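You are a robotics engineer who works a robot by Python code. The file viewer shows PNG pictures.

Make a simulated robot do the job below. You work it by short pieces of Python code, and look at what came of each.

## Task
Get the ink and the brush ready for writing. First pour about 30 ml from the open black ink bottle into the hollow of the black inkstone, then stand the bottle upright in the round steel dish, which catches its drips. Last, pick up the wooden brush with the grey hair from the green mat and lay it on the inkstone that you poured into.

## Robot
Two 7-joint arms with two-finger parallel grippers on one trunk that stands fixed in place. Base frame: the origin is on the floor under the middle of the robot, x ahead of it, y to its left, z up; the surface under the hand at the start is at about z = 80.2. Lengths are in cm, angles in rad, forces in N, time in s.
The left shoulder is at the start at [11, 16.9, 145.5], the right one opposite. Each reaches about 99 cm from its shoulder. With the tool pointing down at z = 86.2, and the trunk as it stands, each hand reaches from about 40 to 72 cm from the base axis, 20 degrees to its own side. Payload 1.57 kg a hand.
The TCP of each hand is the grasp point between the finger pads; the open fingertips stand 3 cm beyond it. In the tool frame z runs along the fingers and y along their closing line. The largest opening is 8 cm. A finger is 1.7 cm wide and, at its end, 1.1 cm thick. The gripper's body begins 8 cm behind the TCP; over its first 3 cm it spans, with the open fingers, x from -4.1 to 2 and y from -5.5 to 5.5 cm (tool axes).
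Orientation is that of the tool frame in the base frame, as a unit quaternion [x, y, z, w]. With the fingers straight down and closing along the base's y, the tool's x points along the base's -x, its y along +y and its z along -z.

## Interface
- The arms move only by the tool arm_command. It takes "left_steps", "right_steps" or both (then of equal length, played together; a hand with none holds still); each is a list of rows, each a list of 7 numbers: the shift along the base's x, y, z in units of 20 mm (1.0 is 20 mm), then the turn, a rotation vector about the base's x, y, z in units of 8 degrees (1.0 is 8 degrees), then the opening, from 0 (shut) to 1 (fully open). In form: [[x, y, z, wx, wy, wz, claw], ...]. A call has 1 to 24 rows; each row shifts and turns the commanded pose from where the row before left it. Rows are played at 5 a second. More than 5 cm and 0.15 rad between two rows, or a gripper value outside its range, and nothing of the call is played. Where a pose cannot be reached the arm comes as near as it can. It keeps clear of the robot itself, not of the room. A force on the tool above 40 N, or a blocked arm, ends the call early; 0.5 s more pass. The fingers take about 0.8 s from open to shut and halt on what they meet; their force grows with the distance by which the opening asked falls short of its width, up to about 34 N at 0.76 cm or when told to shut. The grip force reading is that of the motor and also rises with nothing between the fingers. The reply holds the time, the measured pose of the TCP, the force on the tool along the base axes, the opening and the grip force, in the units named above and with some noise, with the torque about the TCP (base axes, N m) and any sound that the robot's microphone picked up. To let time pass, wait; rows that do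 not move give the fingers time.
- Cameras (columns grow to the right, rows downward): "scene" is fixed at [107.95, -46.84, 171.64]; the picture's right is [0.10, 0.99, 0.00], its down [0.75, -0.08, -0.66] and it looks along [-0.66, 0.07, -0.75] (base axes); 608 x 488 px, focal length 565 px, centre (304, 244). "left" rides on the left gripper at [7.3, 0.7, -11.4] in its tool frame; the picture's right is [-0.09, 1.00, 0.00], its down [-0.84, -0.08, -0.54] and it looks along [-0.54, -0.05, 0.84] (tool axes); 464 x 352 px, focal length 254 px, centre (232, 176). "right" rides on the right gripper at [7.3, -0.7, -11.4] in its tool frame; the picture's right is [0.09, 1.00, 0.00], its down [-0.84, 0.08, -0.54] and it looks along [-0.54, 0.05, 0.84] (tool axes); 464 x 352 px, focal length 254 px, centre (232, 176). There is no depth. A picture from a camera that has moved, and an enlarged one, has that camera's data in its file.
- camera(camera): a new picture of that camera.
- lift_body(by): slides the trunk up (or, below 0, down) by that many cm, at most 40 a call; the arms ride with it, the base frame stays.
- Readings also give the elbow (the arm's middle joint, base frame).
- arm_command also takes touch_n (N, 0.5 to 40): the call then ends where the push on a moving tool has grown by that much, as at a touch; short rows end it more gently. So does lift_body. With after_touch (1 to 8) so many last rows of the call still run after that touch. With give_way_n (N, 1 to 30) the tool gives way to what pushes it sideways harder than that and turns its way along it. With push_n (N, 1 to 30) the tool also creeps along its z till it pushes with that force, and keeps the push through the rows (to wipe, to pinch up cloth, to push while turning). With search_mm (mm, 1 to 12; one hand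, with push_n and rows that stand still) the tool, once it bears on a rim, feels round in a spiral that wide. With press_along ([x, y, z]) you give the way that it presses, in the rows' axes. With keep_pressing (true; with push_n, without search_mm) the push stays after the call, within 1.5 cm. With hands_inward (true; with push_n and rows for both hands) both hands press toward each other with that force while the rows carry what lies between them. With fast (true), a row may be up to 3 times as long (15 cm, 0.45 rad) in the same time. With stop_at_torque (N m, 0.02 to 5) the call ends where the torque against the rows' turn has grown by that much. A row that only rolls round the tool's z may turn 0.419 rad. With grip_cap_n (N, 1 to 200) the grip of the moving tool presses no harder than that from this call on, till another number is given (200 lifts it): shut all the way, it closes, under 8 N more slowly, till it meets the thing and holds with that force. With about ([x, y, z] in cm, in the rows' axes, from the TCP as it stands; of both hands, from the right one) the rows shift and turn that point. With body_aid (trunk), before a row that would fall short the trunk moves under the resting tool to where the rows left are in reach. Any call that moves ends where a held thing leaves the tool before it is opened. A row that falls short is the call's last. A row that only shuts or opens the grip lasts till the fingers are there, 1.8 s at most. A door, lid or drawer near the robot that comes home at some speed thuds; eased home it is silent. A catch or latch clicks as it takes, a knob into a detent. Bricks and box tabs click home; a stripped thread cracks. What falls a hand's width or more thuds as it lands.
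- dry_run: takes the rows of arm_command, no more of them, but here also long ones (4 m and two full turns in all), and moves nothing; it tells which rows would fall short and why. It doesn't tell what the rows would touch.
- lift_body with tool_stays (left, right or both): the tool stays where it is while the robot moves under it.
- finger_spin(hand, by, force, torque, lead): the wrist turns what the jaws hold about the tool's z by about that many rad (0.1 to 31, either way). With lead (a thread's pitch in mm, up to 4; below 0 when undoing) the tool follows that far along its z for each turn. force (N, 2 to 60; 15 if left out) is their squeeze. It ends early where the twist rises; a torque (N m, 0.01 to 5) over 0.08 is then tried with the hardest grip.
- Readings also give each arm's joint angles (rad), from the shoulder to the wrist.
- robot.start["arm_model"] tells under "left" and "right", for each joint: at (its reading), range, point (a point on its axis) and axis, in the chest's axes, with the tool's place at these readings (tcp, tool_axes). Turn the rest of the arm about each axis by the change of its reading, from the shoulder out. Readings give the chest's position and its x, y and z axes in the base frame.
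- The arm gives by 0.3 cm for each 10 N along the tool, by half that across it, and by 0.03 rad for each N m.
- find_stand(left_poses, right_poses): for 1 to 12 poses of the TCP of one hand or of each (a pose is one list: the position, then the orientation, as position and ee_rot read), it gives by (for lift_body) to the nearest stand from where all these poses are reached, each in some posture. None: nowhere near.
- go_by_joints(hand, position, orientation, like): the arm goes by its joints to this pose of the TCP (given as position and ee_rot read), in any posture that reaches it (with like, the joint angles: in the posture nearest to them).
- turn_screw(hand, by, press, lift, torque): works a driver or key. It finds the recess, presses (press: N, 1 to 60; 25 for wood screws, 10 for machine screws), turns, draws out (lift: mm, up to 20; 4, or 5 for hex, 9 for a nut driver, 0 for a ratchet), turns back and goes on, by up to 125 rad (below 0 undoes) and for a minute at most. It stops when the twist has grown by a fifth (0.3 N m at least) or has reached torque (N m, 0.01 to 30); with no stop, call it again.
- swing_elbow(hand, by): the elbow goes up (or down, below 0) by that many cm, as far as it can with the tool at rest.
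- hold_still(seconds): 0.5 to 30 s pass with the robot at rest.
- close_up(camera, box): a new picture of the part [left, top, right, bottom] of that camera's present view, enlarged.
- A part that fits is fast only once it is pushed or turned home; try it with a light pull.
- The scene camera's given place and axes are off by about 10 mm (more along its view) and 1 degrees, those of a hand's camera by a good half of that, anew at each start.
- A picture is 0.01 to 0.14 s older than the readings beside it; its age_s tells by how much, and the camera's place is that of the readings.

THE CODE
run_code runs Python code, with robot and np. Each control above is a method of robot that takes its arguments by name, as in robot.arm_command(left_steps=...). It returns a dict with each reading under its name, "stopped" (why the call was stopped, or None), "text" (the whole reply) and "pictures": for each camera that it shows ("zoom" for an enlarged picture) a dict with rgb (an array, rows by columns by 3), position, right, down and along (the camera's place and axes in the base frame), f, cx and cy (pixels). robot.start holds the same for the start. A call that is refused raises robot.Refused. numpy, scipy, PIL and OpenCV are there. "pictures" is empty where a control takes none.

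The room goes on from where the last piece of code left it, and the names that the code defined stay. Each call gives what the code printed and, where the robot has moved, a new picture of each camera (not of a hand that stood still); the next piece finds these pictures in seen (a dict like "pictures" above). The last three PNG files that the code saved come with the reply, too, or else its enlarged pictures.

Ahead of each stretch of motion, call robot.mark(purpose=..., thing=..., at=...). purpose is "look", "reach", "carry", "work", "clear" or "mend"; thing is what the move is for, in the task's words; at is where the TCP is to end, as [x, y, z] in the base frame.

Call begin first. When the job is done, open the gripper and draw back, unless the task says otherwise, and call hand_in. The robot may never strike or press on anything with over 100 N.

Request:
begin()

```text
The code runs in /workdir/runs/start0.
t: 0.0
left_position: [59.02, -6.63, 111.89]
left_ee_rot: [0.0, 1.0, 0.001, -0.001]
left_force: [0.5, 0.2, 0.4]
left_ft_torque: [0.01, 0.03, 0.01]
left_opening: 8.0
left_gripper_force: 0.1
left_joint angles: [0.482, 0.532, -0.621, 0.122, 0.026, -0.689, 0.775]
left_elbow: [44.83, 6.88, 134.03]
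right_position: [42.27, -59.61, 118.72]
right_ee_rot: [0.0, 1.0, 0.001, -0.001]
right_force: [1.3, 0.3, -0.4]
right_ft_torque: [0.02, -0.03, 0.02]
right_opening: 8.02
right_gripper_force: 0.0
right_joint angles: [-0.007, 0.642, 0.585, 0.096, -0.37, -0.689, -1.323]
right_elbow: [37.13, -40.48, 140.6]
trunk travel left (down, up): [-76.9, 12.1]
chest position: [0.5, -0.13, 136.98]
chest axes: [[1.0, 0.0002, -0.003], [-0.0002, 1.0, 0.0012], [0.003, -0.0012, 1.0]]
at 0 s; pictures: scene, right, left
```

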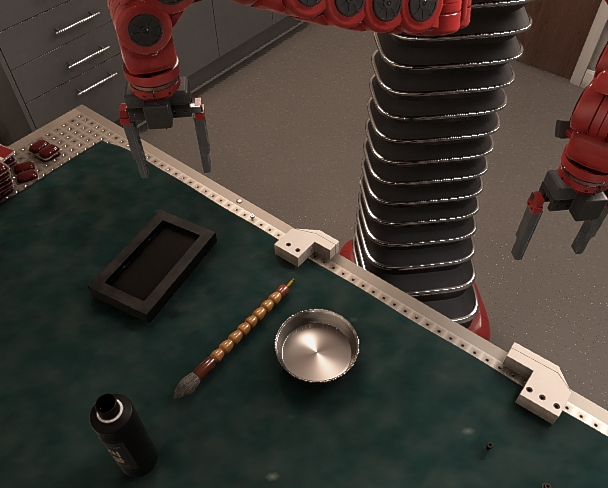

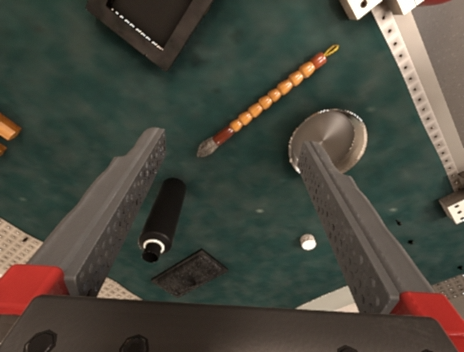

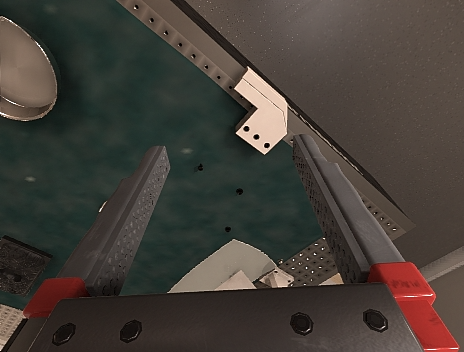

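```python
from PIL import Image
import json
print(robot.start.keys())
P=robot.start['pictures']
for k,p in P.items():
    print(k,{a:(b if a!='rgb' else b.shape) for a,b in p.items()})
print(robot.start['arm_model'])
def save(p,name,s=1):
    im=Image.fromarray(np.asarray(p['rgb']).astype('uint8'))
    if s!=1: im=im.resize((int(im.width*s),int(im.height*s)),Image.LANCZOS)
    im.save(name)
save(P['scene'],'a.png',2);save(P['right'],'b.png',2.5);save(P['left'],'c.png',2.5)
```

```text
dict_keys(['stopped', 'text', 't', 'left_position', 'left_ee_rot', 'left_force', 'left_ft_torque', 'left_opening', 'left_gripper_force', 'left_joint angles', 'left_elbow', 'right_position', 'right_ee_rot', 'right_force', 'right_ft_torque', 'right_opening', 'right_gripper_force', 'right_joint angles', 'right_elbow', 'trunk travel left (down, up)', 'chest position', 'chest axes', 'pictures', 'arm_model'])
scene {'position': array([107.95, -46.84, 171.64]), 'right': array([0.1038, 0.9946, 0.    ]), 'down': array([ 0.7471, -0.078 , -0.6601]), 'along': array([-0.6566,  0.0685, -0.7512]), 'f': 565.0, 'cx': 304.0, 'cy': 244.0, 'age_s': 0.029, 'rgb': (488, 608, 3)}
right {'position': array([ 34.74, -60.28, 130.1 ]), 'right': array([-9.280e-02,  9.957e-01,  1.000e-04]), 'down': array([0.8374, 0.078 , 0.541 ]), 'along': array([ 0.5386,  0.0502, -0.8411]), 'f': 254.5, 'cx': 232.0, 'cy': 176.0, 'age_s': 0.041, 'rgb': (352, 464, 3)}
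left {'position': array([ 51.83,  -5.95, 123.44]), 'right': array([0.0932, 0.9956, 0.0011]), 'down': array([ 0.8375, -0.079 ,  0.5408]), 'along': array([ 0.5385, -0.0494, -0.8411]), 'f': 254.5, 'cx': 232.0, 'cy': 176.0, 'age_s': 0.047, 'rgb': (352, 464, 3)}
{'left': {'at': [0.48101, 0.53198, -0.62186, 0.12217, 0.02601, -0.68871, 0.77528], 'range': [[-2.46091, 2.46091], [-0.41888, 0.64577], [-0.62832, 0.62832], [-0.29671, 0.64577], [-2.86234, 2.86234], [-0.68068, 0.68068], [-3.00197, 3.00197]], 'point': [[10.57, 17.11, 8.57], [17.67, 20.78, -7.67], [28.47, 22.63, -7.38], [44.58, 7.09, -2.97], [48.19, 3.55, -0.21], [58.28, -6.33, -3.11], [58.31, -6.34, -9.11]], 'axis': [[-0.003, 0.0012, 1.0], [1.3881, -2.6595, 0.0074], [-0.0507, -0.0209, 1.9992], [-2.762, -2.8916, -0.1002], [-0.6263, 0.6148, -0.4794], [-2.099, -2.1434, -0.0068], [-0.0048, 0.0015, 1.0]], 'slides': [False, False, False, False, False, False, False], 'tcp': [58.39, -6.36, -24.61], 'tool_axes': [[-1.0, -0.0004, -0.0048], [-0.0004, 1.0, -0.0015], [0.0048, -0.0015, -1.0]]}, 'right': {'at': [-0.00716, 0.64211, 0.58486, 0.09547, -0.37071, -0.68888, -1.32244], 'range': [[-2.46091, 2.46091], [-0.41888, 0.64577], [-0.62832, 0.62832], [-0.29671, 0.64577], [-2.86234, 2.86234], [-0.68068, 0.68068], [-3.00197, 3.00197]], 'point': [[10.57, -16.76, 8.61], [19.58, -16.71, -6.1], [29.49, -19.82, -2.4], [36.78, -40.63, 3.79], [38.01, -45.53, 6.54], [41.5, -59.21, 3.61], [41.53, -59.22, -2.39]], 'axis': [[0.003, -0.0012, -1.0], [0.0214, -2.9999, 0.0037], [0.7014, 0.0027, -1.873], [-3.4376, -1.5873, -1.2896], [0.2144, -0.8522, 0.4773], [-2.9076, -0.7389, -0.0129], [0.0047, -0.0009, -1.0]], 'slides': [False, False, False, False, False, False, False], 'tcp': [41.6, -59.23, -17.89], 'tool_axes': [[-1.0, -0.0004, -0.0047], [-0.0004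, 1.0, -0.0009], [0.0047, -0.0009, -1.0]]}}
at 0 s; pictures: a.png, b.png, c.png
```

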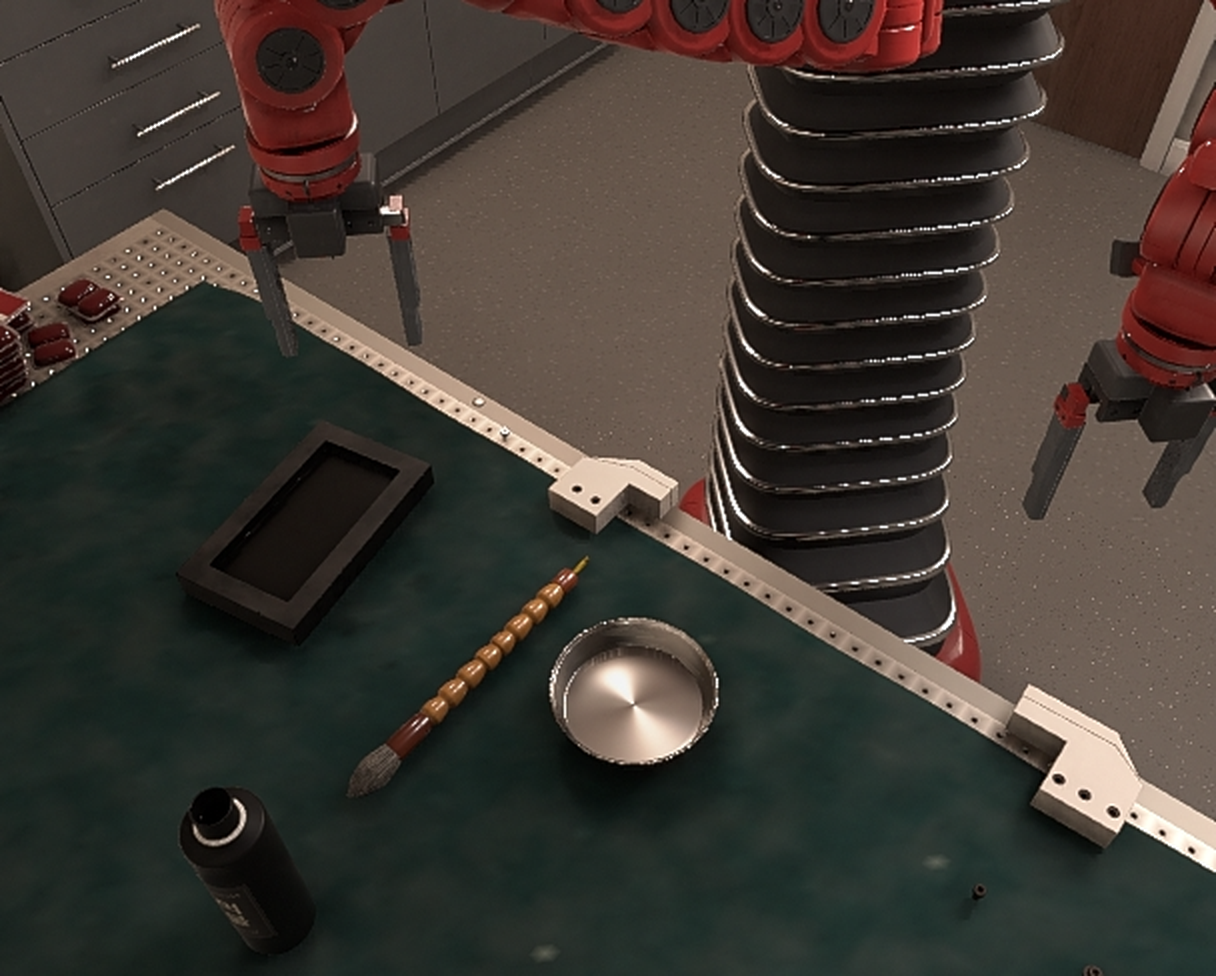

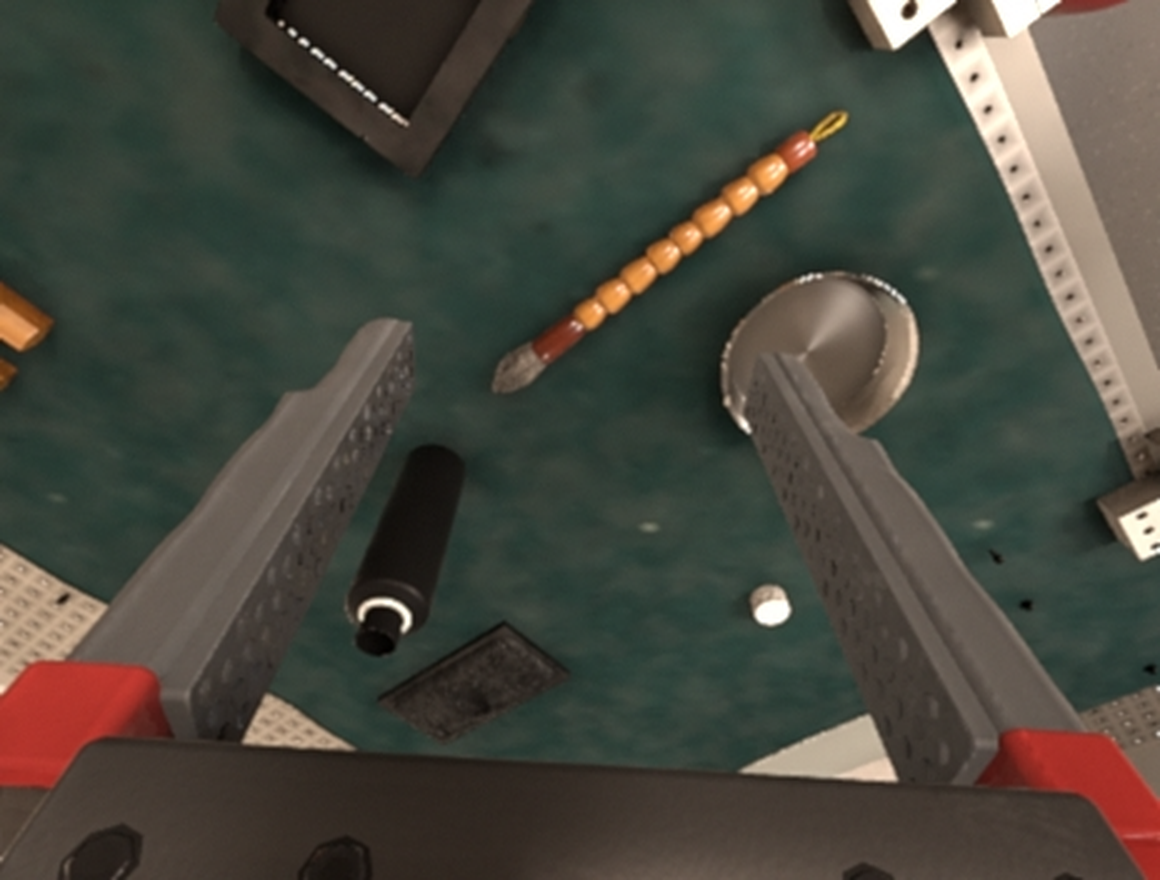

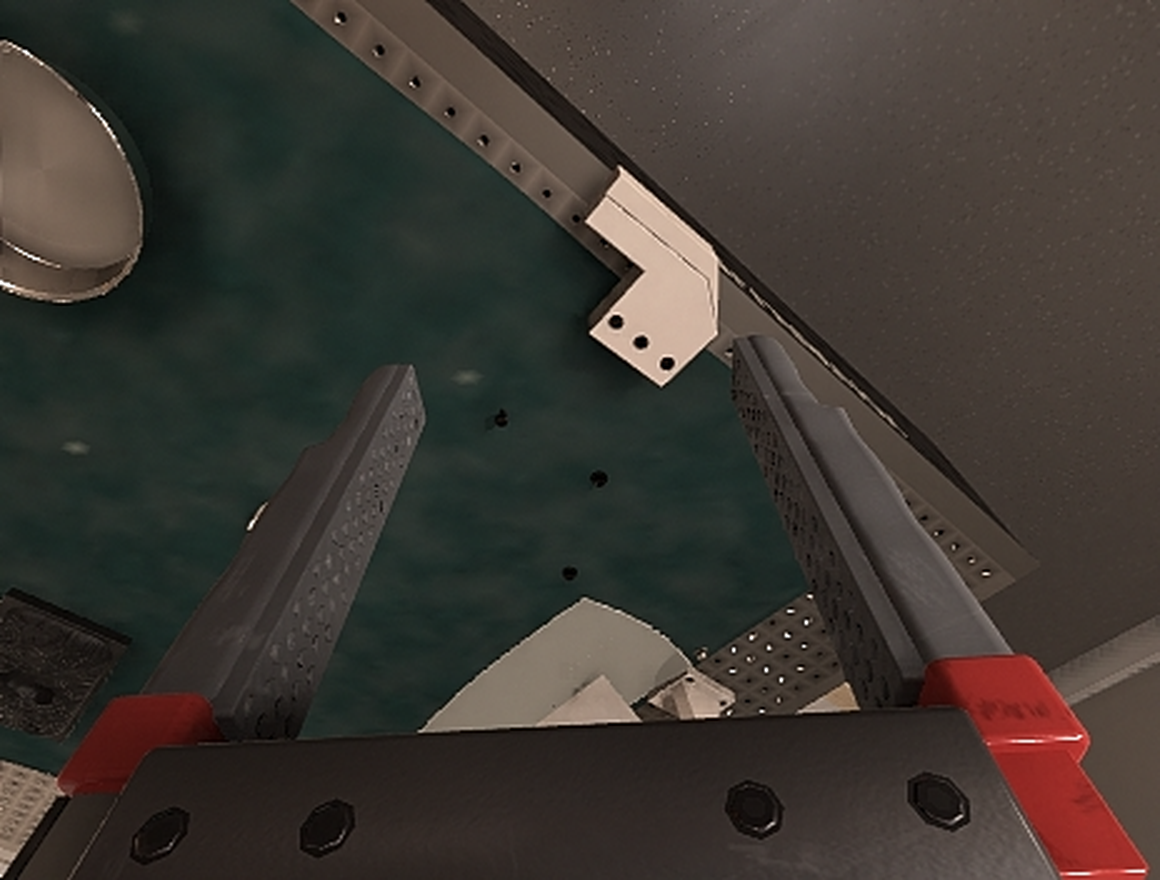

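```python
def cu(cam,box,name=None,gamma=1.0):
    r=robot.close_up(camera=cam,box=box)
    p=r['pictures']['zoom']
    if name:
        a=np.asarray(p['rgb']).astype(float)/255
        im=Image.fromarray((a**gamma*255).astype('uint8'))
        im=im.resize((im.width*2,im.height*2),Image.LANCZOS)
        im.save(name)
    print({a:(b if a!='rgb' else b.shape) for a,b in p.items()})
    return p
z1=cu('scene',[75,195,235,335],'a.png',0.6)
z2=cu('scene',[65,380,195,488],'b.png',0.6)
z3=cu('right',[120,165,270,305],'c.png',0.6)
```

```text
{'position': array([107.95, -46.84, 171.64]), 'right': array([0.1038, 0.9946, 0.    ]), 'down': array([ 0.7471, -0.078 , -0.6601]), 'along': array([-0.6566,  0.0685, -0.7512]), 'f': 1969.3, 'cx': 823.4, 'cy': 170.8, 'age_s': 0.029, 'rgb': (488, 608, 3)}
{'position': array([107.95, -46.84, 171.64]), 'right': array([0.1038, 0.9946, 0.    ]), 'down': array([ 0.7471, -0.078 , -0.6601]), 'along': array([-0.6566,  0.0685, -0.7512]), 'f': 2552.8, 'cx': 1090.2, 'cy': -614.5, 'age_s': 0.029, 'rgb': (488, 608, 3)}
{'position': array([ 34.74, -60.28, 130.1 ]), 'right': array([-9.280e-02,  9.957e-01,  1.000e-04]), 'down': array([0.8374, 0.078 , 0.541 ]), 'along': array([ 0.5386,  0.0502, -0.8411]), 'f': 639.9, 'cx': 325.0, 'cy': 27.7, 'age_s': 0.041, 'rgb': (352, 464, 3)}
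at 0 s; pictures: a.png, b.png, c.png
```

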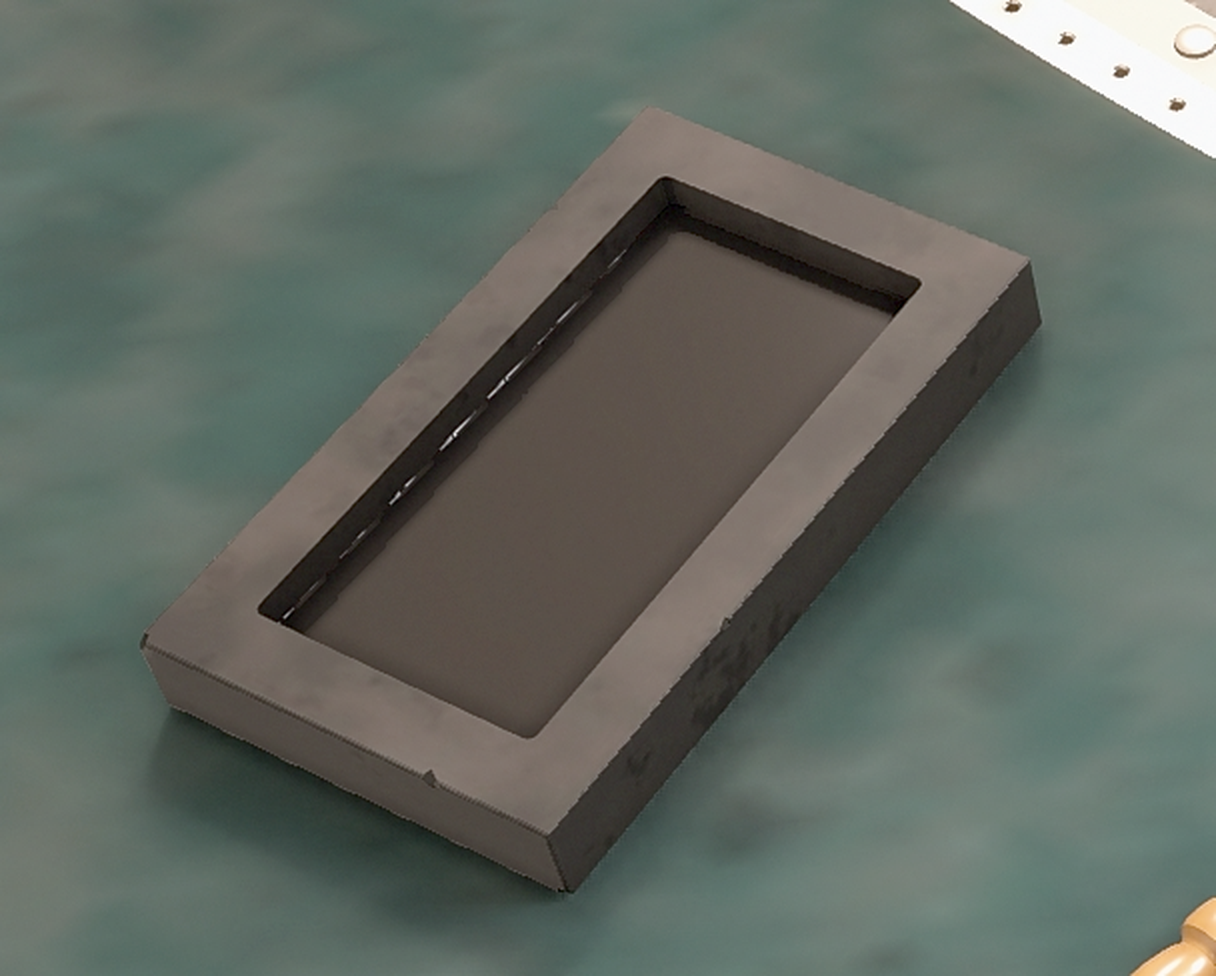

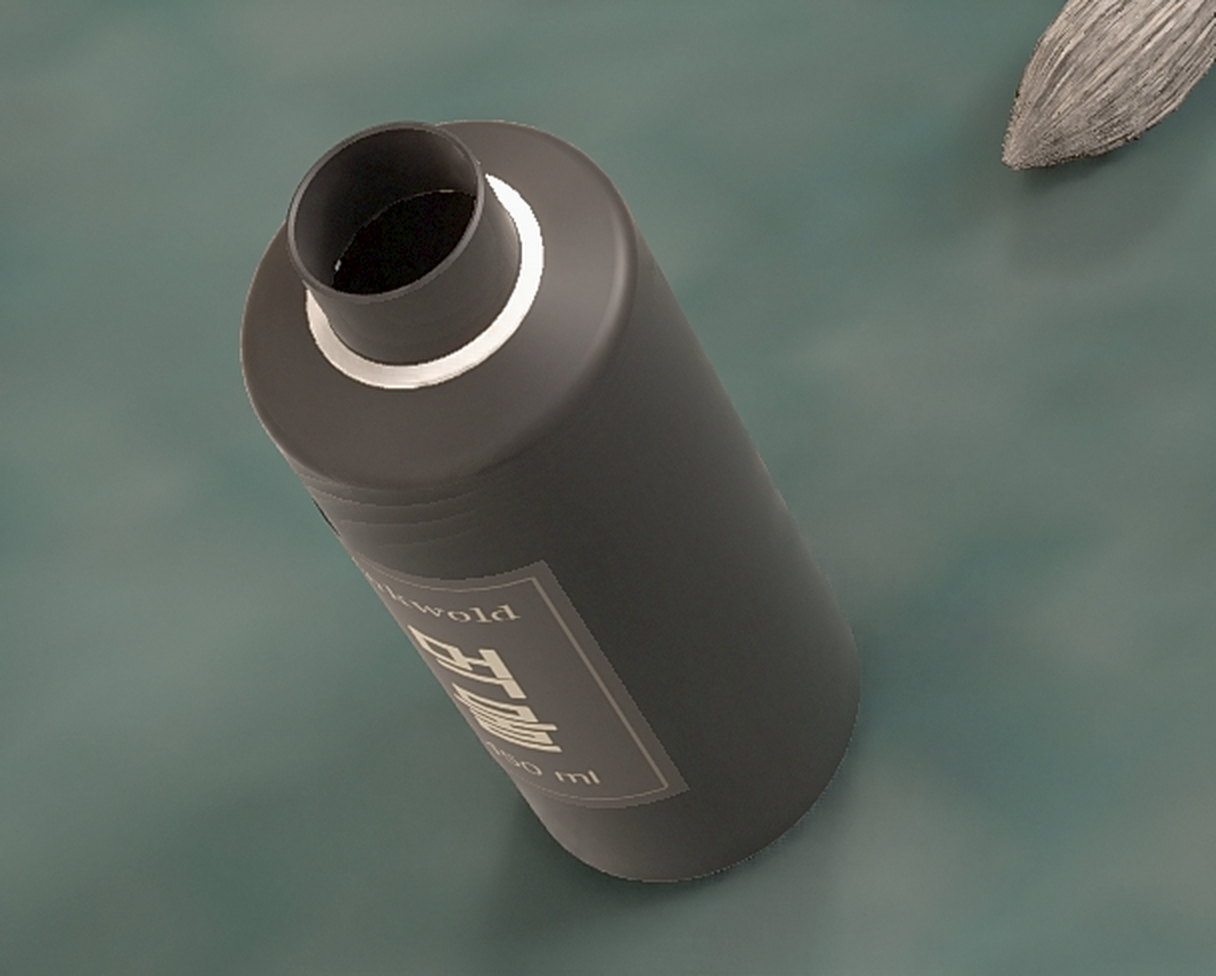

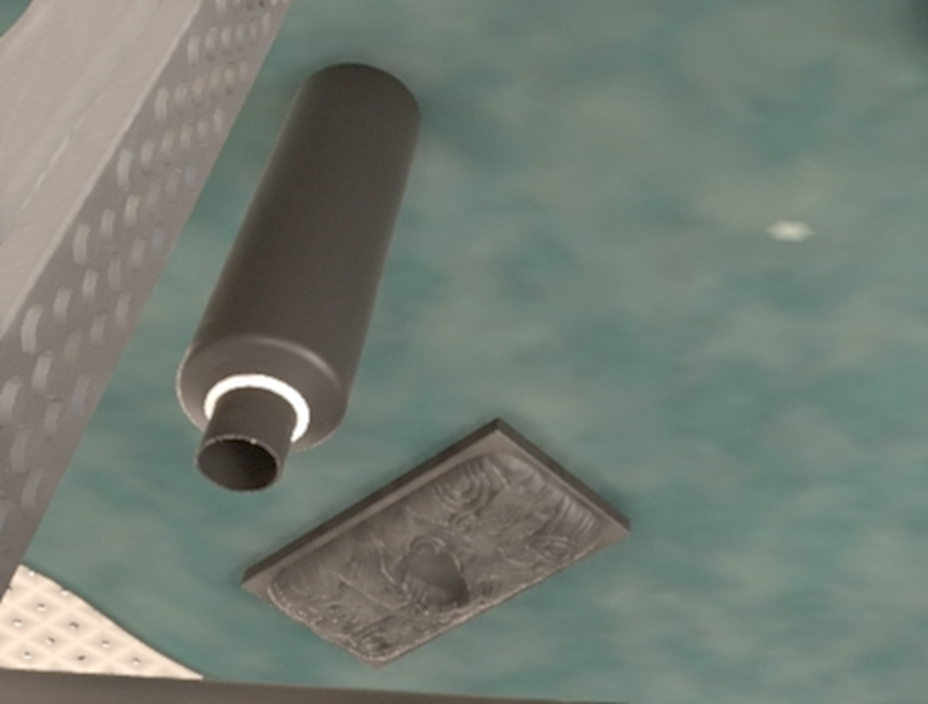

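```python
z4=cu('scene',[160,265,370,410],'a.png',0.7)
z5=cu('right',[180,30,380,185],'b.png',0.8)
z6=cu('right',[75,0,225,110],'c.png',0.6)
```

```text
{'position': array([107.95, -46.84, 171.64]), 'right': array([0.1038, 0.9946, 0.    ]), 'down': array([ 0.7471, -0.078 , -0.6601]), 'along': array([-0.6566,  0.0685, -0.7512]), 'f': 1635.7, 'cx': 416.9, 'cy': -26.7, 'age_s': 0.029, 'rgb': (488, 608, 3)}
{'position': array([ 34.74, -60.28, 130.1 ]), 'right': array([-9.280e-02,  9.957e-01,  1.000e-04]), 'down': array([0.8374, 0.078 , 0.541 ]), 'along': array([ 0.5386,  0.0502, -0.8411]), 'f': 578.0, 'cx': 123.0, 'cy': 331.6, 'age_s': 0.041, 'rgb': (352, 464, 3)}
{'position': array([ 34.74, -60.28, 130.1 ]), 'right': array([-9.280e-02,  9.957e-01,  1.000e-04]), 'down': array([0.8374, 0.078 , 0.541 ]), 'along': array([ 0.5386,  0.0502, -0.8411]), 'f': 787.3, 'cx': 485.7, 'cy': 544.4, 'age_s': 0.041, 'rgb': (352, 464, 3)}
at 0 s; pictures: a.png, b.png, c.png
```

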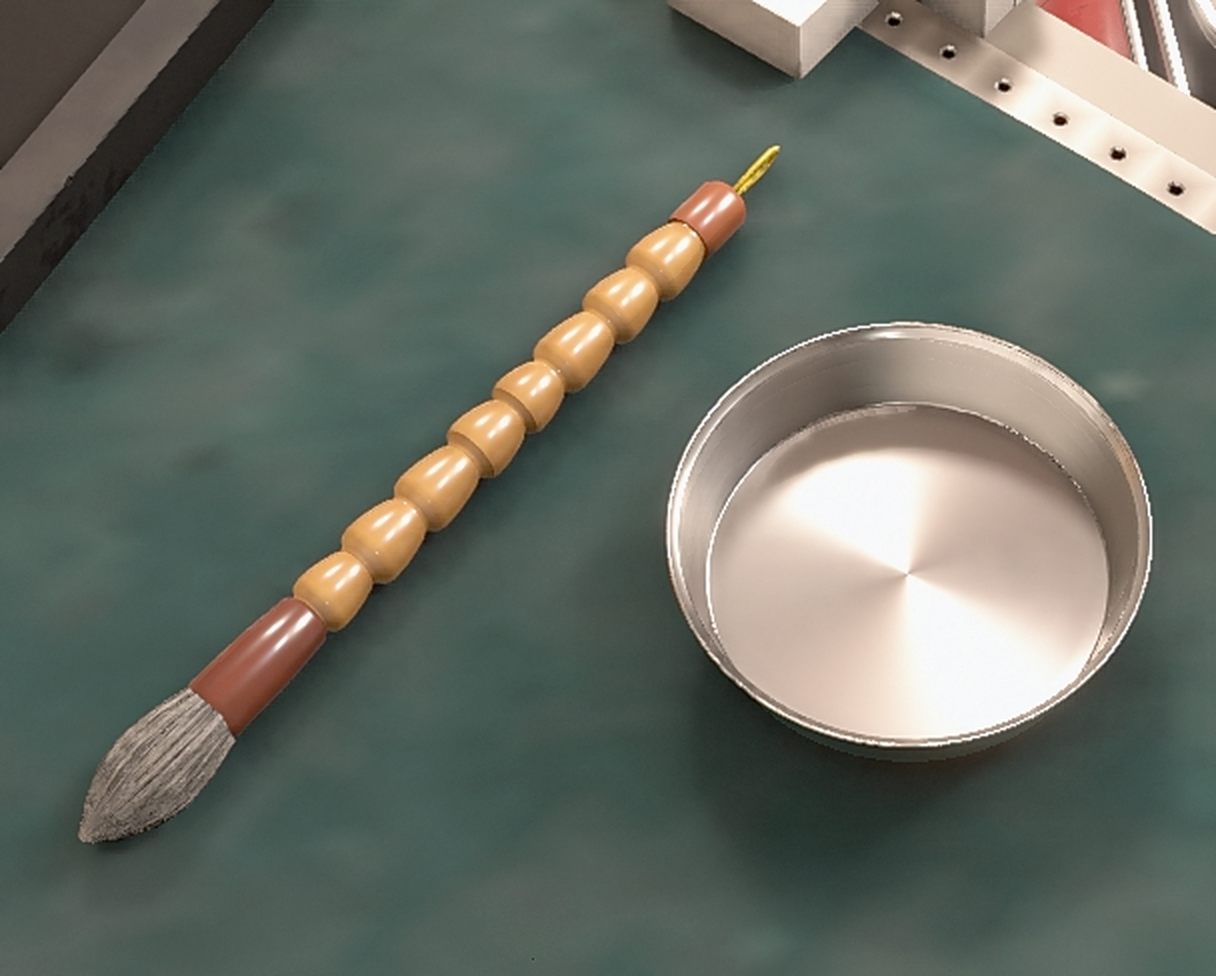

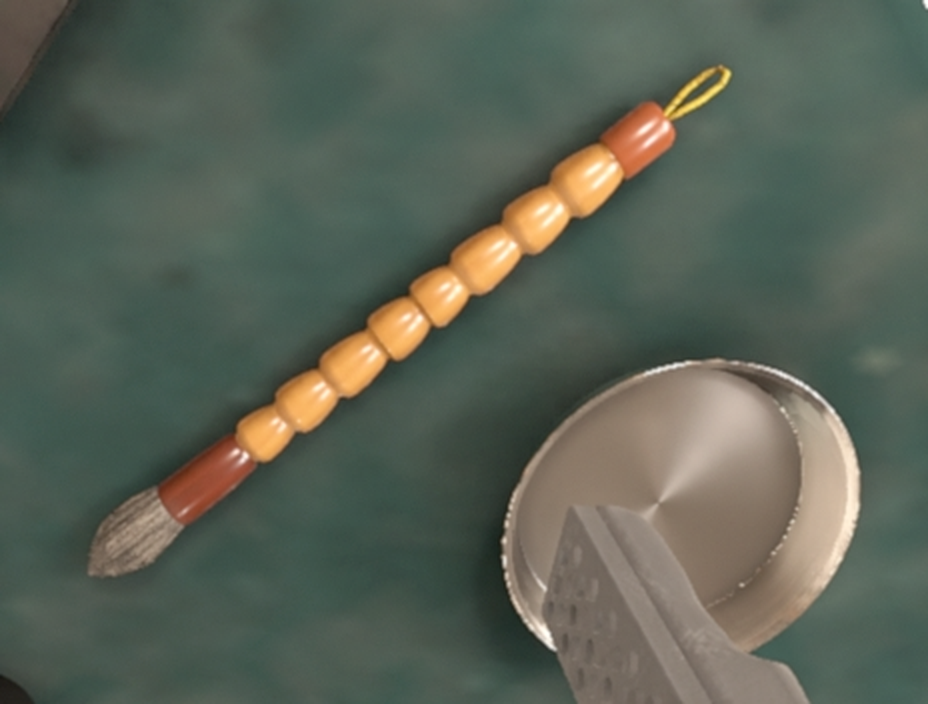

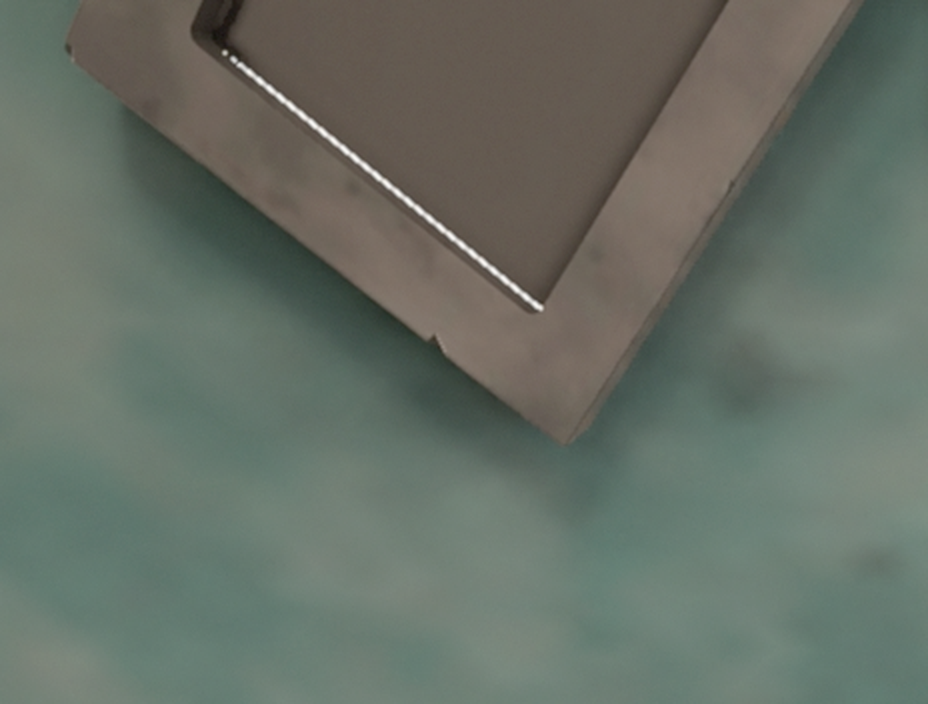

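```python
from scipy.spatial.transform import Rotation as R
np.set_printoptions(precision=2,suppress=True,linewidth=150)
def ray(p,u,v,s=1):
    u=u/s;v=v/s
    d=np.array(p['along'])+np.array(p['right'])*(u-p['cx'])/p['f']+np.array(p['down'])*(v-p['cy'])/p['f']
    return np.array(p['position'],float),d/np.linalg.norm(d)
def onz(p,u,v,z,s=1):
    o,d=ray(p,u,v,s);return o+d*(z-o[2])/d[2]
def tri(*rs):
    A=np.zeros((3,3));b=np.zeros(3)
    for o,d in rs:
        M=np.eye(3)-np.outer(d,d);A+=M;b+=M@o
    x=np.linalg.solve(A,b)
    return x,[round(float(np.linalg.norm(np.cross(x-o,d))),2) for o,d in rs]
def proj(p,X,s=1):
    d=np.asarray(X,float)-p['position']
    z=d@p['along']
    return np.stack([(d@p['right']/z*p['f']+p['cx'])*s,(d@p['down']/z*p['f']+p['cy'])*s],-1)
feat={
'stone corner near-right top':[(z1,551,838,2),(z6,566,443,2)],
'stone corner near-left top':[(z1,143,640,2),(z6,67,50,2)],
'chip':[(z1,430,772,2),(z6,436,337,2)],
'chip2':[(z1,724,622,2),(z6,730,186,2)],
'inner near right':[(z1,530,739,2),(z6,535,314,2)],
'inner near left':[(z1,257,611,2),(z6,191,35,2)],
'mouth':[(z2,386,211,2),(z3,238,463,2)],
'brush tip':[(z4,83,840,2),(z5,89,573,2)],
'loop end':[(z4,777,148,2),(z5,727,69,2)],
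'handle end':[(z4,737,193,2),(z5,668,116,2)],
'ferrule/hair':[(z4,212,712,2),(z5,172,505,2)],
'dish ctr':[(z4,908,573,2),(z5,660,502,2)],
'spot':[(P['scene'],545,953,2),(P['right'],649,526,2.5),(P['left'],76,448,2.5)],
'spot2':[(P['scene'],936,861,2),(P['right'],983,524,2.5),(P['left'],467,377,2.5)],
'spot3':[(z4,1132,385,2),(z5,876,358,2)],
'hole':[(P['scene'],1058,779,2),(P['left'],616,322,2.5)],
'hole3':[(P['scene'],1113,811,2),(P['left'],667,363,2.5)],
}
for k,v in feat.items():
    print(k,*tri(*[ray(*a) for a in v]))
for k in ['spot','spot2','spot3']:
    print(k,[onz(a[0],a[1],a[2],80.2,a[3]) for a in feat[k]])
```

```text
stone corner near-right top [ 44.56 -70.6   82.26] [0.39, 0.39]
stone corner near-left top [ 36.35 -82.72  82.19] [0.44, 0.44]
chip [ 42.11 -74.01  82.44] [0.37, 0.37]
chip2 [ 37.73 -66.13  82.35] [0.26, 0.26]
inner near right [ 41.28 -71.33  82.41] [0.32, 0.32]
inner near left [ 35.72 -79.57  82.24] [0.39, 0.39]
mouth [ 71.3  -70.44 100.64] [0.61, 0.61]
brush tip [ 61.63 -64.89  81.07] [0.44, 0.44]
loop end [ 37.78 -41.56  80.88] [0.05, 0.05]
handle end [ 39.57 -43.2   80.78] [0.14, 0.14]
ferrule/hair [ 57.76 -61.16  80.95] [0.42, 0.42]
dish ctr [ 55.4  -39.11  81.33] [0.11, 0.11]
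spot [ 76.28 -48.99  80.43] [0.45, 0.37, 0.12]
spot2 [ 72.48 -16.12  81.14] [0.22, 0.17, 0.17]
spot3 [ 48.31 -30.8   79.86] [0.24, 0.24]
hole [67.94 -4.95 84.57] [0.13, 0.13]
hole3 [71.19 -1.64 84.66] [0.21, 0.21]
spot [array([ 76.22, -48.54,  80.2 ]), array([ 76.44, -49.32,  80.2 ]), array([ 76.43, -49.39,  80.2 ])]
spot2 [array([ 72.11, -15.57,  80.2 ]), array([ 73.02, -15.47,  80.2 ]), array([ 73.04, -16.5 ,  80.2 ])]
spot3 [array([ 48.38, -30.65,  80.2 ]), array([ 48.28, -31.26,  80.2 ])]
at 0 s; pictures: none, as the robot has not moved
```

```python
z7=cu('scene',[105,85,230,190],'a.png',0.7)
z8=cu('scene',[490,165,608,270],'b.png',0.7)
z9=cu('right',[120,100,350,200],'c.png',0.8)
```

```text
{'position': array([107.95, -46.84, 171.64]), 'right': array([0.1 , 0.99, 0.  ]), 'down': array([ 0.75, -0.08, -0.66]), 'along': array([-0.66,  0.07, -0.75]), 'f': 2625.8, 'cx': 938.4, 'cy': 739.0, 'age_s': 0.029, 'rgb': (488, 608, 3)}
{'position': array([107.95, -46.84, 171.64]), 'right': array([0.1 , 0.99, 0.  ]), 'down': array([ 0.75, -0.08, -0.66]), 'along': array([-0.66,  0.07, -0.75]), 'f': 2625.8, 'cx': -804.9, 'cy': 367.2, 'age_s': 0.029, 'rgb': (488, 608, 3)}
{'position': array([ 34.74, -60.28, 130.1 ]), 'right': array([-0.09,  1.  ,  0.  ]), 'down': array([0.84, 0.08, 0.54]), 'along': array([ 0.54,  0.05, -0.84]), 'f': 513.5, 'cx': 225.9, 'cy': 228.5, 'age_s': 0.041, 'rgb': (352, 464, 3)}
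at 0 s; pictures: a.png, b.png, c.png
```

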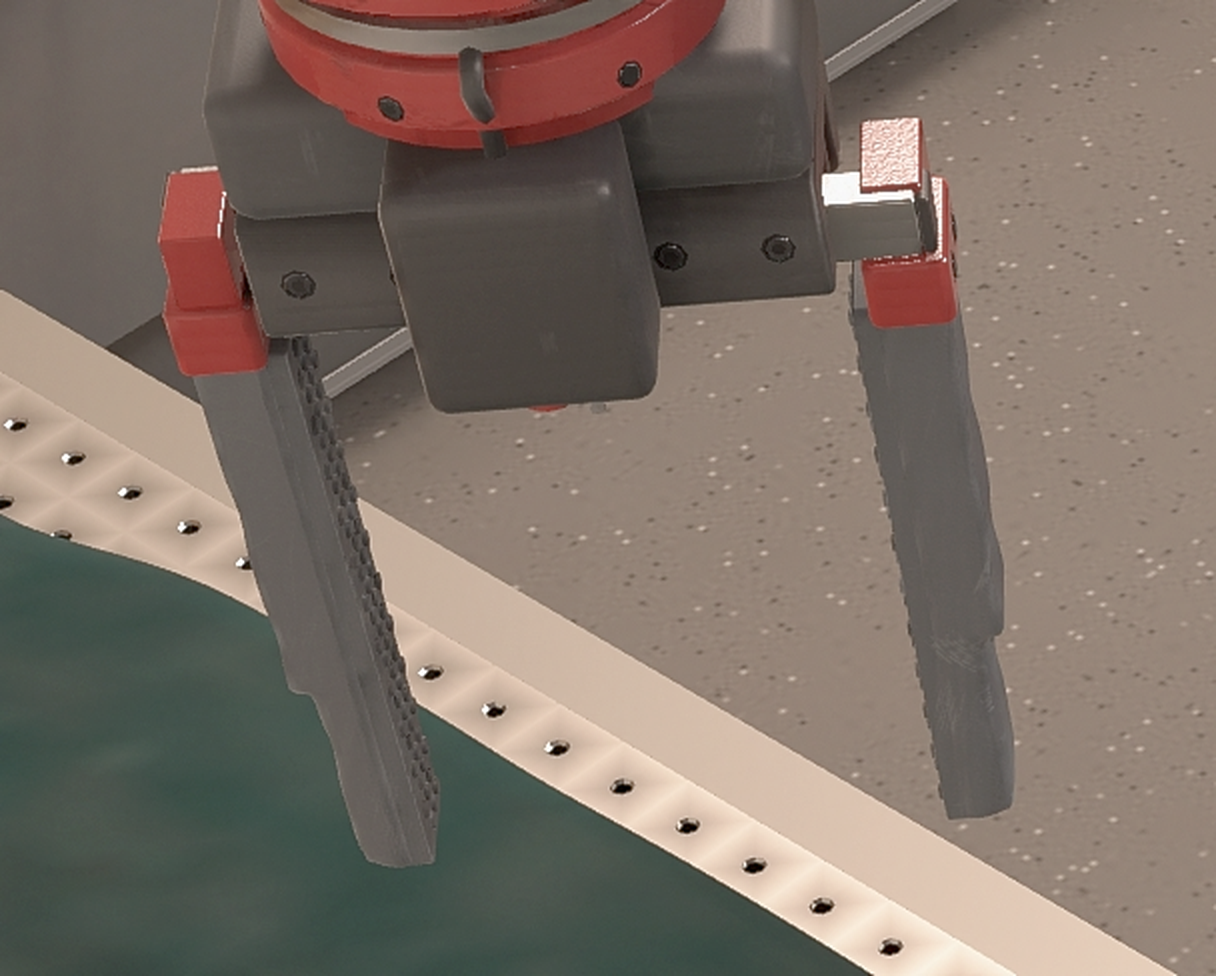

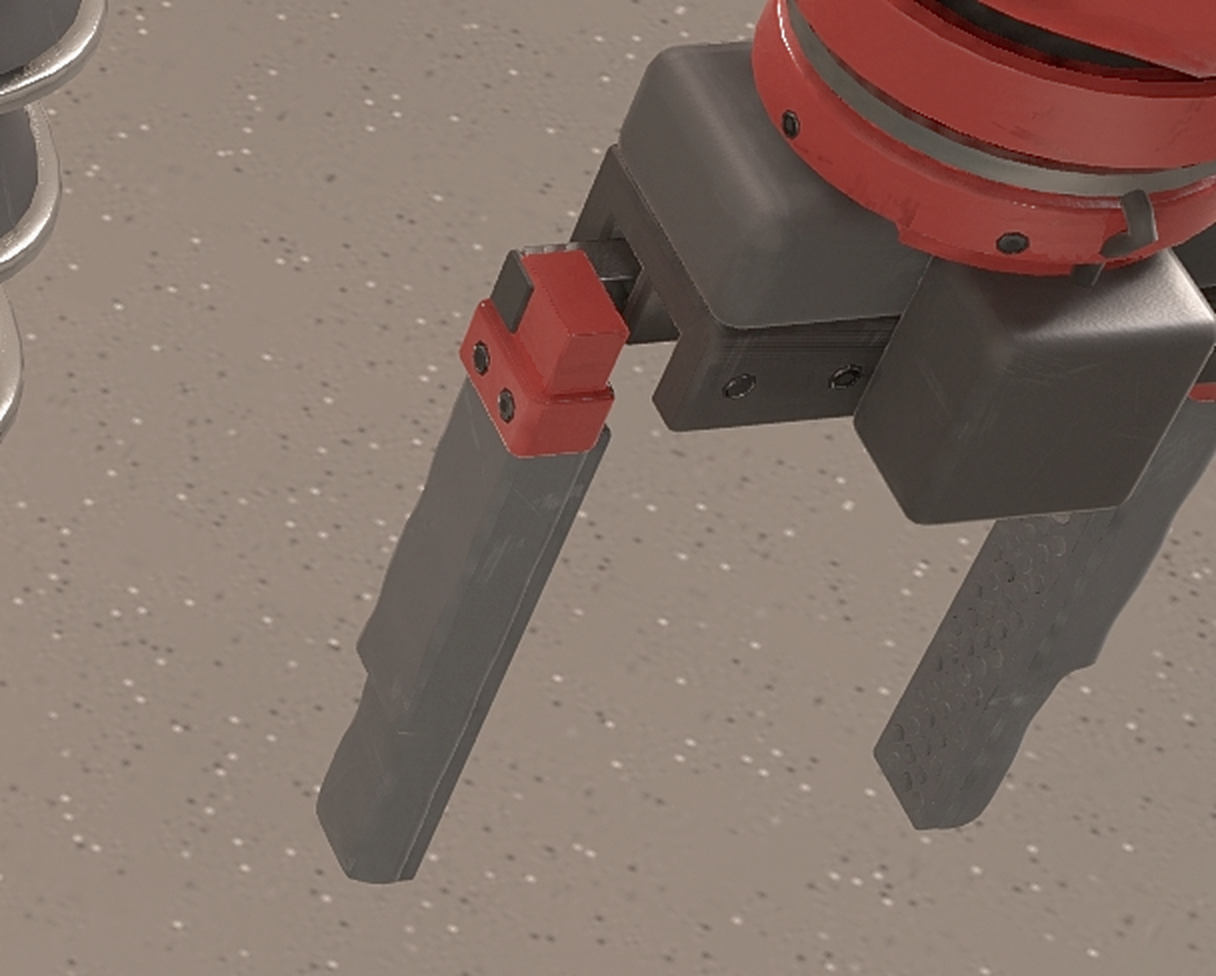

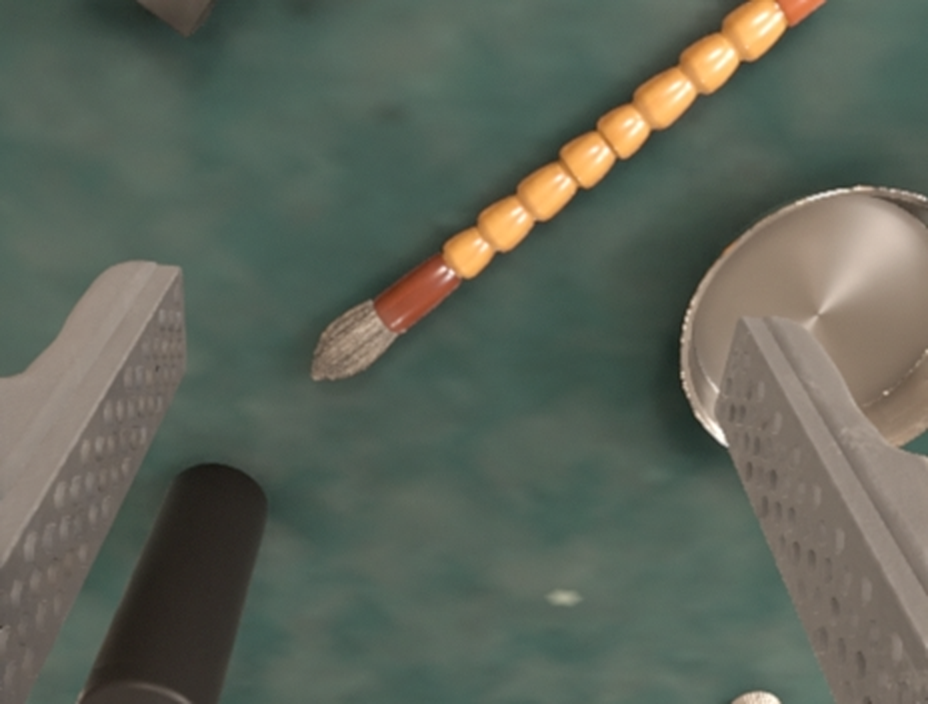

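```python
from scipy.optimize import least_squares
S=robot.start
def tagp(p,cam,rd=None):
    p['cam']=cam
    if cam!='scene':
        p['tcp']=np.array(rd[cam+'_position']);p['Rt']=R.from_quat(rd[cam+'_ee_rot'])
    return p
for p in [P['scene'],z1,z2,z4,z7,z8]: tagp(p,'scene')
for p in [P['right'],z3,z5,z6,z9]: tagp(p,'right',S)
tagp(P['left'],'left',S)
CAL={c:np.zeros(6) for c in ['scene','right','left']}
def cor(p,cal=None):
    c=(cal or CAL)[p['cam']]
    M=np.stack([p['right'],p['down'],p['along']],1)
    M2=M@R.from_rotvec(c[3:]).as_matrix()
    q=dict(p);q['position']=np.array(p['position'])+M@c[:3]
    q['right'],q['down'],q['along']=M2.T
    return q
rp=np.array(S['right_position']);lp=np.array(S['left_position'])
RR=R.from_quat(S['right_ee_rot']);RL=R.from_quat(S['left_ee_rot'])
known=[(z7,434,862,2,'r',-1,-1),(z7,438,800,2,'r',1,-1),(z7,948,818,2,'r',-1,1),
(z8,412,879,2,'l',-1,-1),(z8,918,828,2,'l',-1,1),(z8,874,755,2,'l',1,1),
(z9,180,267,2,'r',1,-1),(z9,185,370,2,'r',-1,-1),(z9,741,317,2,'r',1,1),(z9,718,415,2,'r',-1,1),
(P['left'],413,365,2.5,'l',1,-1),(P['left'],426,425,2.5,'l',-1,-1),(P['left'],735,336,2.5,'l',1,1),(P['left'],732,402,2.5,'l',-1,1)]
sig={'dish ctr':4,'ferrule/hair':3,'handle end':2,'spot':2,'spot2':2,'spot3':2}
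levels=[['stone corner near-right top','stone corner near-left top','chip','chip2','inner near right','inner near left'],['hole','hole3']]
onmat=['spot','spot2','spot3']
def BA():
    names=list(feat)
    x0=np.r_[np.zeros(18),0.8,4.0,3.0,np.concatenate([tri(*[ray(*a) for a in feat[k]])[0] for k in names])]
    def res(x):
        cal={c:x[6*i:6*i+6] for i,c in enumerate(['scene','right','left'])}
        r=[*(cal['scene'][:3]/[.7,.7,1.2]),*(cal['scene'][3:]/0.012),*(cal['right'][:3]/.4),*(cal['right'][3:]/.007),*(cal['left'][:3]/.4),*(cal['left'][3:]/.007)]
        w,o,l=x[18:21];r+=[(w-.8)/.1,(o-4)/.1,(l-3)/.1]
        for p,u,v,s,h,sx,sy in known:
            X=(rp+RR.apply([sx*w,sy*o,l])) if h=='r' else (lp+RL.apply([sx*w,sy*o,l]))
            q=cor(p,cal);r+=list((proj(q,X)-np.array([u,v])/s)/p['f']/(0.001 if p['cam']=='scene' else 0.004))
        XX={k:x[21+3*i:24+3*i] for i,k in enumerate(names)}
        for k in names:
            for p,u,v,s in feat[k]:
                q=cor(p,cal);r+=list((proj(q,XX[k])-np.array([u,v])/s)/p['f']/(0.001 if p['cam']=='scene' else 0.002)/sig.get(k,1))
        for L in levels:
            zz=np.array([XX[k][2] for k in L]);r+=list((zz-zz.mean())/0.07)
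        for k in onmat: r.append((XX[k][2]-80.2)/0.25)
        zz=np.array([XX[k][2] for k in onmat]);r+=list((zz-zz.mean())/0.05)
        return np.array(r)
    so=least_squares(res,x0)
    x=so.x
    for i,c in enumerate(['scene','right','left']):
        CAL[c]=x[6*i:6*i+6];print(c,CAL[c][:3],np.degrees(CAL[c][3:]))
    print(x[18:21],'rms',np.sqrt(np.mean(so.fun**2)),np.abs(so.fun).max())
    XX={k:x[21+3*i:24+3*i] for i,k in enumerate(names)}
    for k in names: print(k,XX[k])
    return XX
XX=BA()
```

```text
scene [-0.71 -0.36 -0.61] [-0.2   0.11  0.83]
right [-0.1   0.38  0.7 ] [ 0.36 -0.11 -0.16]
left [ 0.16 -0.28 -0.37] [ 0.08 -0.13 -0.18]
[0.85 4.11 2.98] rms 0.4446100292733309 1.7447892359936725
stone corner near-right top [ 44.78 -70.85  83.36]
stone corner near-left top [ 36.73 -82.69  83.39]
chip [ 42.36 -74.21  83.4 ]
chip2 [ 38.1  -66.41  83.39]
inner near right [ 41.55 -71.55  83.39]
inner near left [ 36.12 -79.6   83.4 ]
mouth [ 71.09 -70.87 100.88]
brush tip [ 61.59 -65.41  81.55]
loop end [ 38.13 -42.17  81.35]
handle end [ 39.9  -43.83  81.28]
ferrule/hair [ 57.77 -61.69  81.46]
dish ctr [ 55.51 -39.77  81.48]
spot [ 76.25 -49.65  80.17]
spot2 [ 72.66 -16.46  80.18]
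spot3 [ 48.58 -31.56  80.17]
hole [68.02 -4.97 83.13]
hole3 [71.38 -1.56 83.14]
at 0 s; pictures: none, as the robot has not moved
```

```python
from PIL import ImageDraw
q1=cor(z1);zt=83.39
outer=[onz(q1,u,v,zt,2) for u,v in [(551,838),(143,640),(651,105),(1030,258)]]
inner=[onz(q1,u,v,zt,2) for u,v in [(532,741),(255,611),(665,175),(923,282)]]
for L in (outer,inner):
    L=np.array(L);print(L,[round(np.linalg.norm(L[i]-L[(i+1)%4]),2) for i in range(4)],L.mean(0))
# bottom corners
for c,(u,v) in [(outer[0],(571,893)),(outer[3],(1042,321)),(outer[1],(171,706))]:
    print('bottom',tri(ray(q1,u,v,2),(c,np.array([0,0,1.]))))
for (u,v) in [(671,205),(678,230)]:
    print('floor',tri(ray(q1,u,v,2),(inner[2],np.array([0,0,1.]))))
def circ(c,r,z,n=90):
    t=np.linspace(0,2*np.pi,n);return np.stack([c[0]+r*np.cos(t),c[1]+r*np.sin(t),z+0*t],1)
def overlay(p,curves,name,gamma=0.6,s=2):
    a=np.asarray(p['rgb']).astype(float)/255
    im=Image.fromarray((a**gamma*255).astype('uint8'));im=im.resize((int(im.width*s),int(im.height*s)),Image.LANCZOS)
    d=ImageDraw.Draw(im);q=cor(p)
    for c in curves:
        for u,v in proj(q,c,s): d.ellipse([u-1,v-1,u+1,v+1],fill=(0,255,0))
    im.save(name)
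def fitc(obs,x0):
    def res(x):
        r=[]
        for p,pts in obs:
            for u,v in pts:
                X=onz(cor(p),u,v,x[2],2);r.append(np.hypot(X[0]-x[0],X[1]-x[1])-x[3])
        return r
    so=least_squares(res,x0);print(so.x,np.abs(so.fun).max());return so.x
mouth=fitc([(z2,[(287,235),(415,122),(485,187),(360,302),(320,162),(455,260)]),(z3,[(195,460),(232,435),(281,466),(245,491)])],[71,-71,101,1.4])
ring=fitc([(z2,[(306,305),(400,388),(544,255),(490,175),(500,345),(335,360)]),(z3,[(205,410),(250,374),(309,415),(295,440),(290,387)])],[71,-71,99,1.8])
sh=fitc([(z2,[(241,345),(480,120),(636,250),(275,232),(590,165),(400,487)]),(z3,[(178,385),(347,405),(300,449),(250,336)])],[71,-71,97,3])
dish=fitc([(z4,[(667,525),(910,322),(1153,530),(910,750),(735,384),(1085,384),(1085,682),(740,688)]),(z5,[(501,555),(715,359),(860,490),(790,625),(570,421),(825,402)])],[55,-40,84,7])
for u,v in [(655,882),(860,680),(780,840),(560,845)]:
    X=onz(cor(z2),u,v,80.3,2);print(X,np.hypot(*(X[:2]-mouth[:2])))
for u,v in [(355,64),(420,110),(305,83)]:
    X=onz(cor(z3),u,v,80.3,2);print(X,np.hypot(*(X[:2]-mouth[:2])))
cs=[circ(mouth,mouth[3],mouth[2]),circ(sh,sh[3],sh[2]),circ(mouth,sh[3],80.3)]
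overlay(z2,cs,'a.png');overlay(z3,cs,'b.png');overlay(z4,[circ(dish,dish[3],dish[2]),circ(dish,.05,80.4),circ(dish,6.3,80.4)],'c.png')
```

```text
[[ 44.9  -70.8   83.39]
 [ 36.72 -82.71  83.39]
 [ 17.06 -69.49  83.39]
 [ 25.14 -57.62  83.39]] [np.float64(14.45), np.float64(23.69), np.float64(14.36), np.float64(23.75)] [ 30.95 -70.16  83.39]
[[ 41.59 -71.54  83.39]
 [ 36.06 -79.68  83.39]
 [ 20.21 -68.9   83.39]
 [ 25.73 -60.87  83.39]] [np.float64(9.84), np.float64(19.16), np.float64(9.74), np.float64(19.11)] [ 30.9  -70.25  83.39]
bottom (array([ 44.91, -70.82,  80.71]), [0.02, 0.02])
bottom (array([ 25.14, -57.62,  80.47]), [0.0, 0.0])
bottom (array([ 36.74, -82.76,  80.3 ]), [0.05, 0.05])
floor (array([ 20.22, -68.94,  82.05]), [0.04, 0.04])
floor (array([ 20.22, -68.94,  80.89]), [0.04, 0.04])
[ 71.1  -70.86 100.89   1.43] 0.0358952640263106
[ 71.07 -70.85  98.64   1.79] 0.05591600828876486
[ 71.12 -70.86  97.89   2.96] 0.053992962258448074
[ 55.59 -39.81  84.52   7.55] 0.12643983640172074
[ 73.89 -71.4   80.3 ] 2.8418933967226527
[ 70.71 -68.    80.3 ] 2.8909075072208035
[ 73.41 -69.26  80.3 ] 2.817790432494525
[ 73.04 -73.13  80.3 ] 2.983092304929631
[ 68.44 -70.97  80.3 ] 2.6639043581177777
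[ 70.73 -68.    80.3 ] 2.887009886006642
[ 69.72 -73.31  80.3 ] 2.812038318525279
at 0 s; pictures: a.png, b.png, c.png
```

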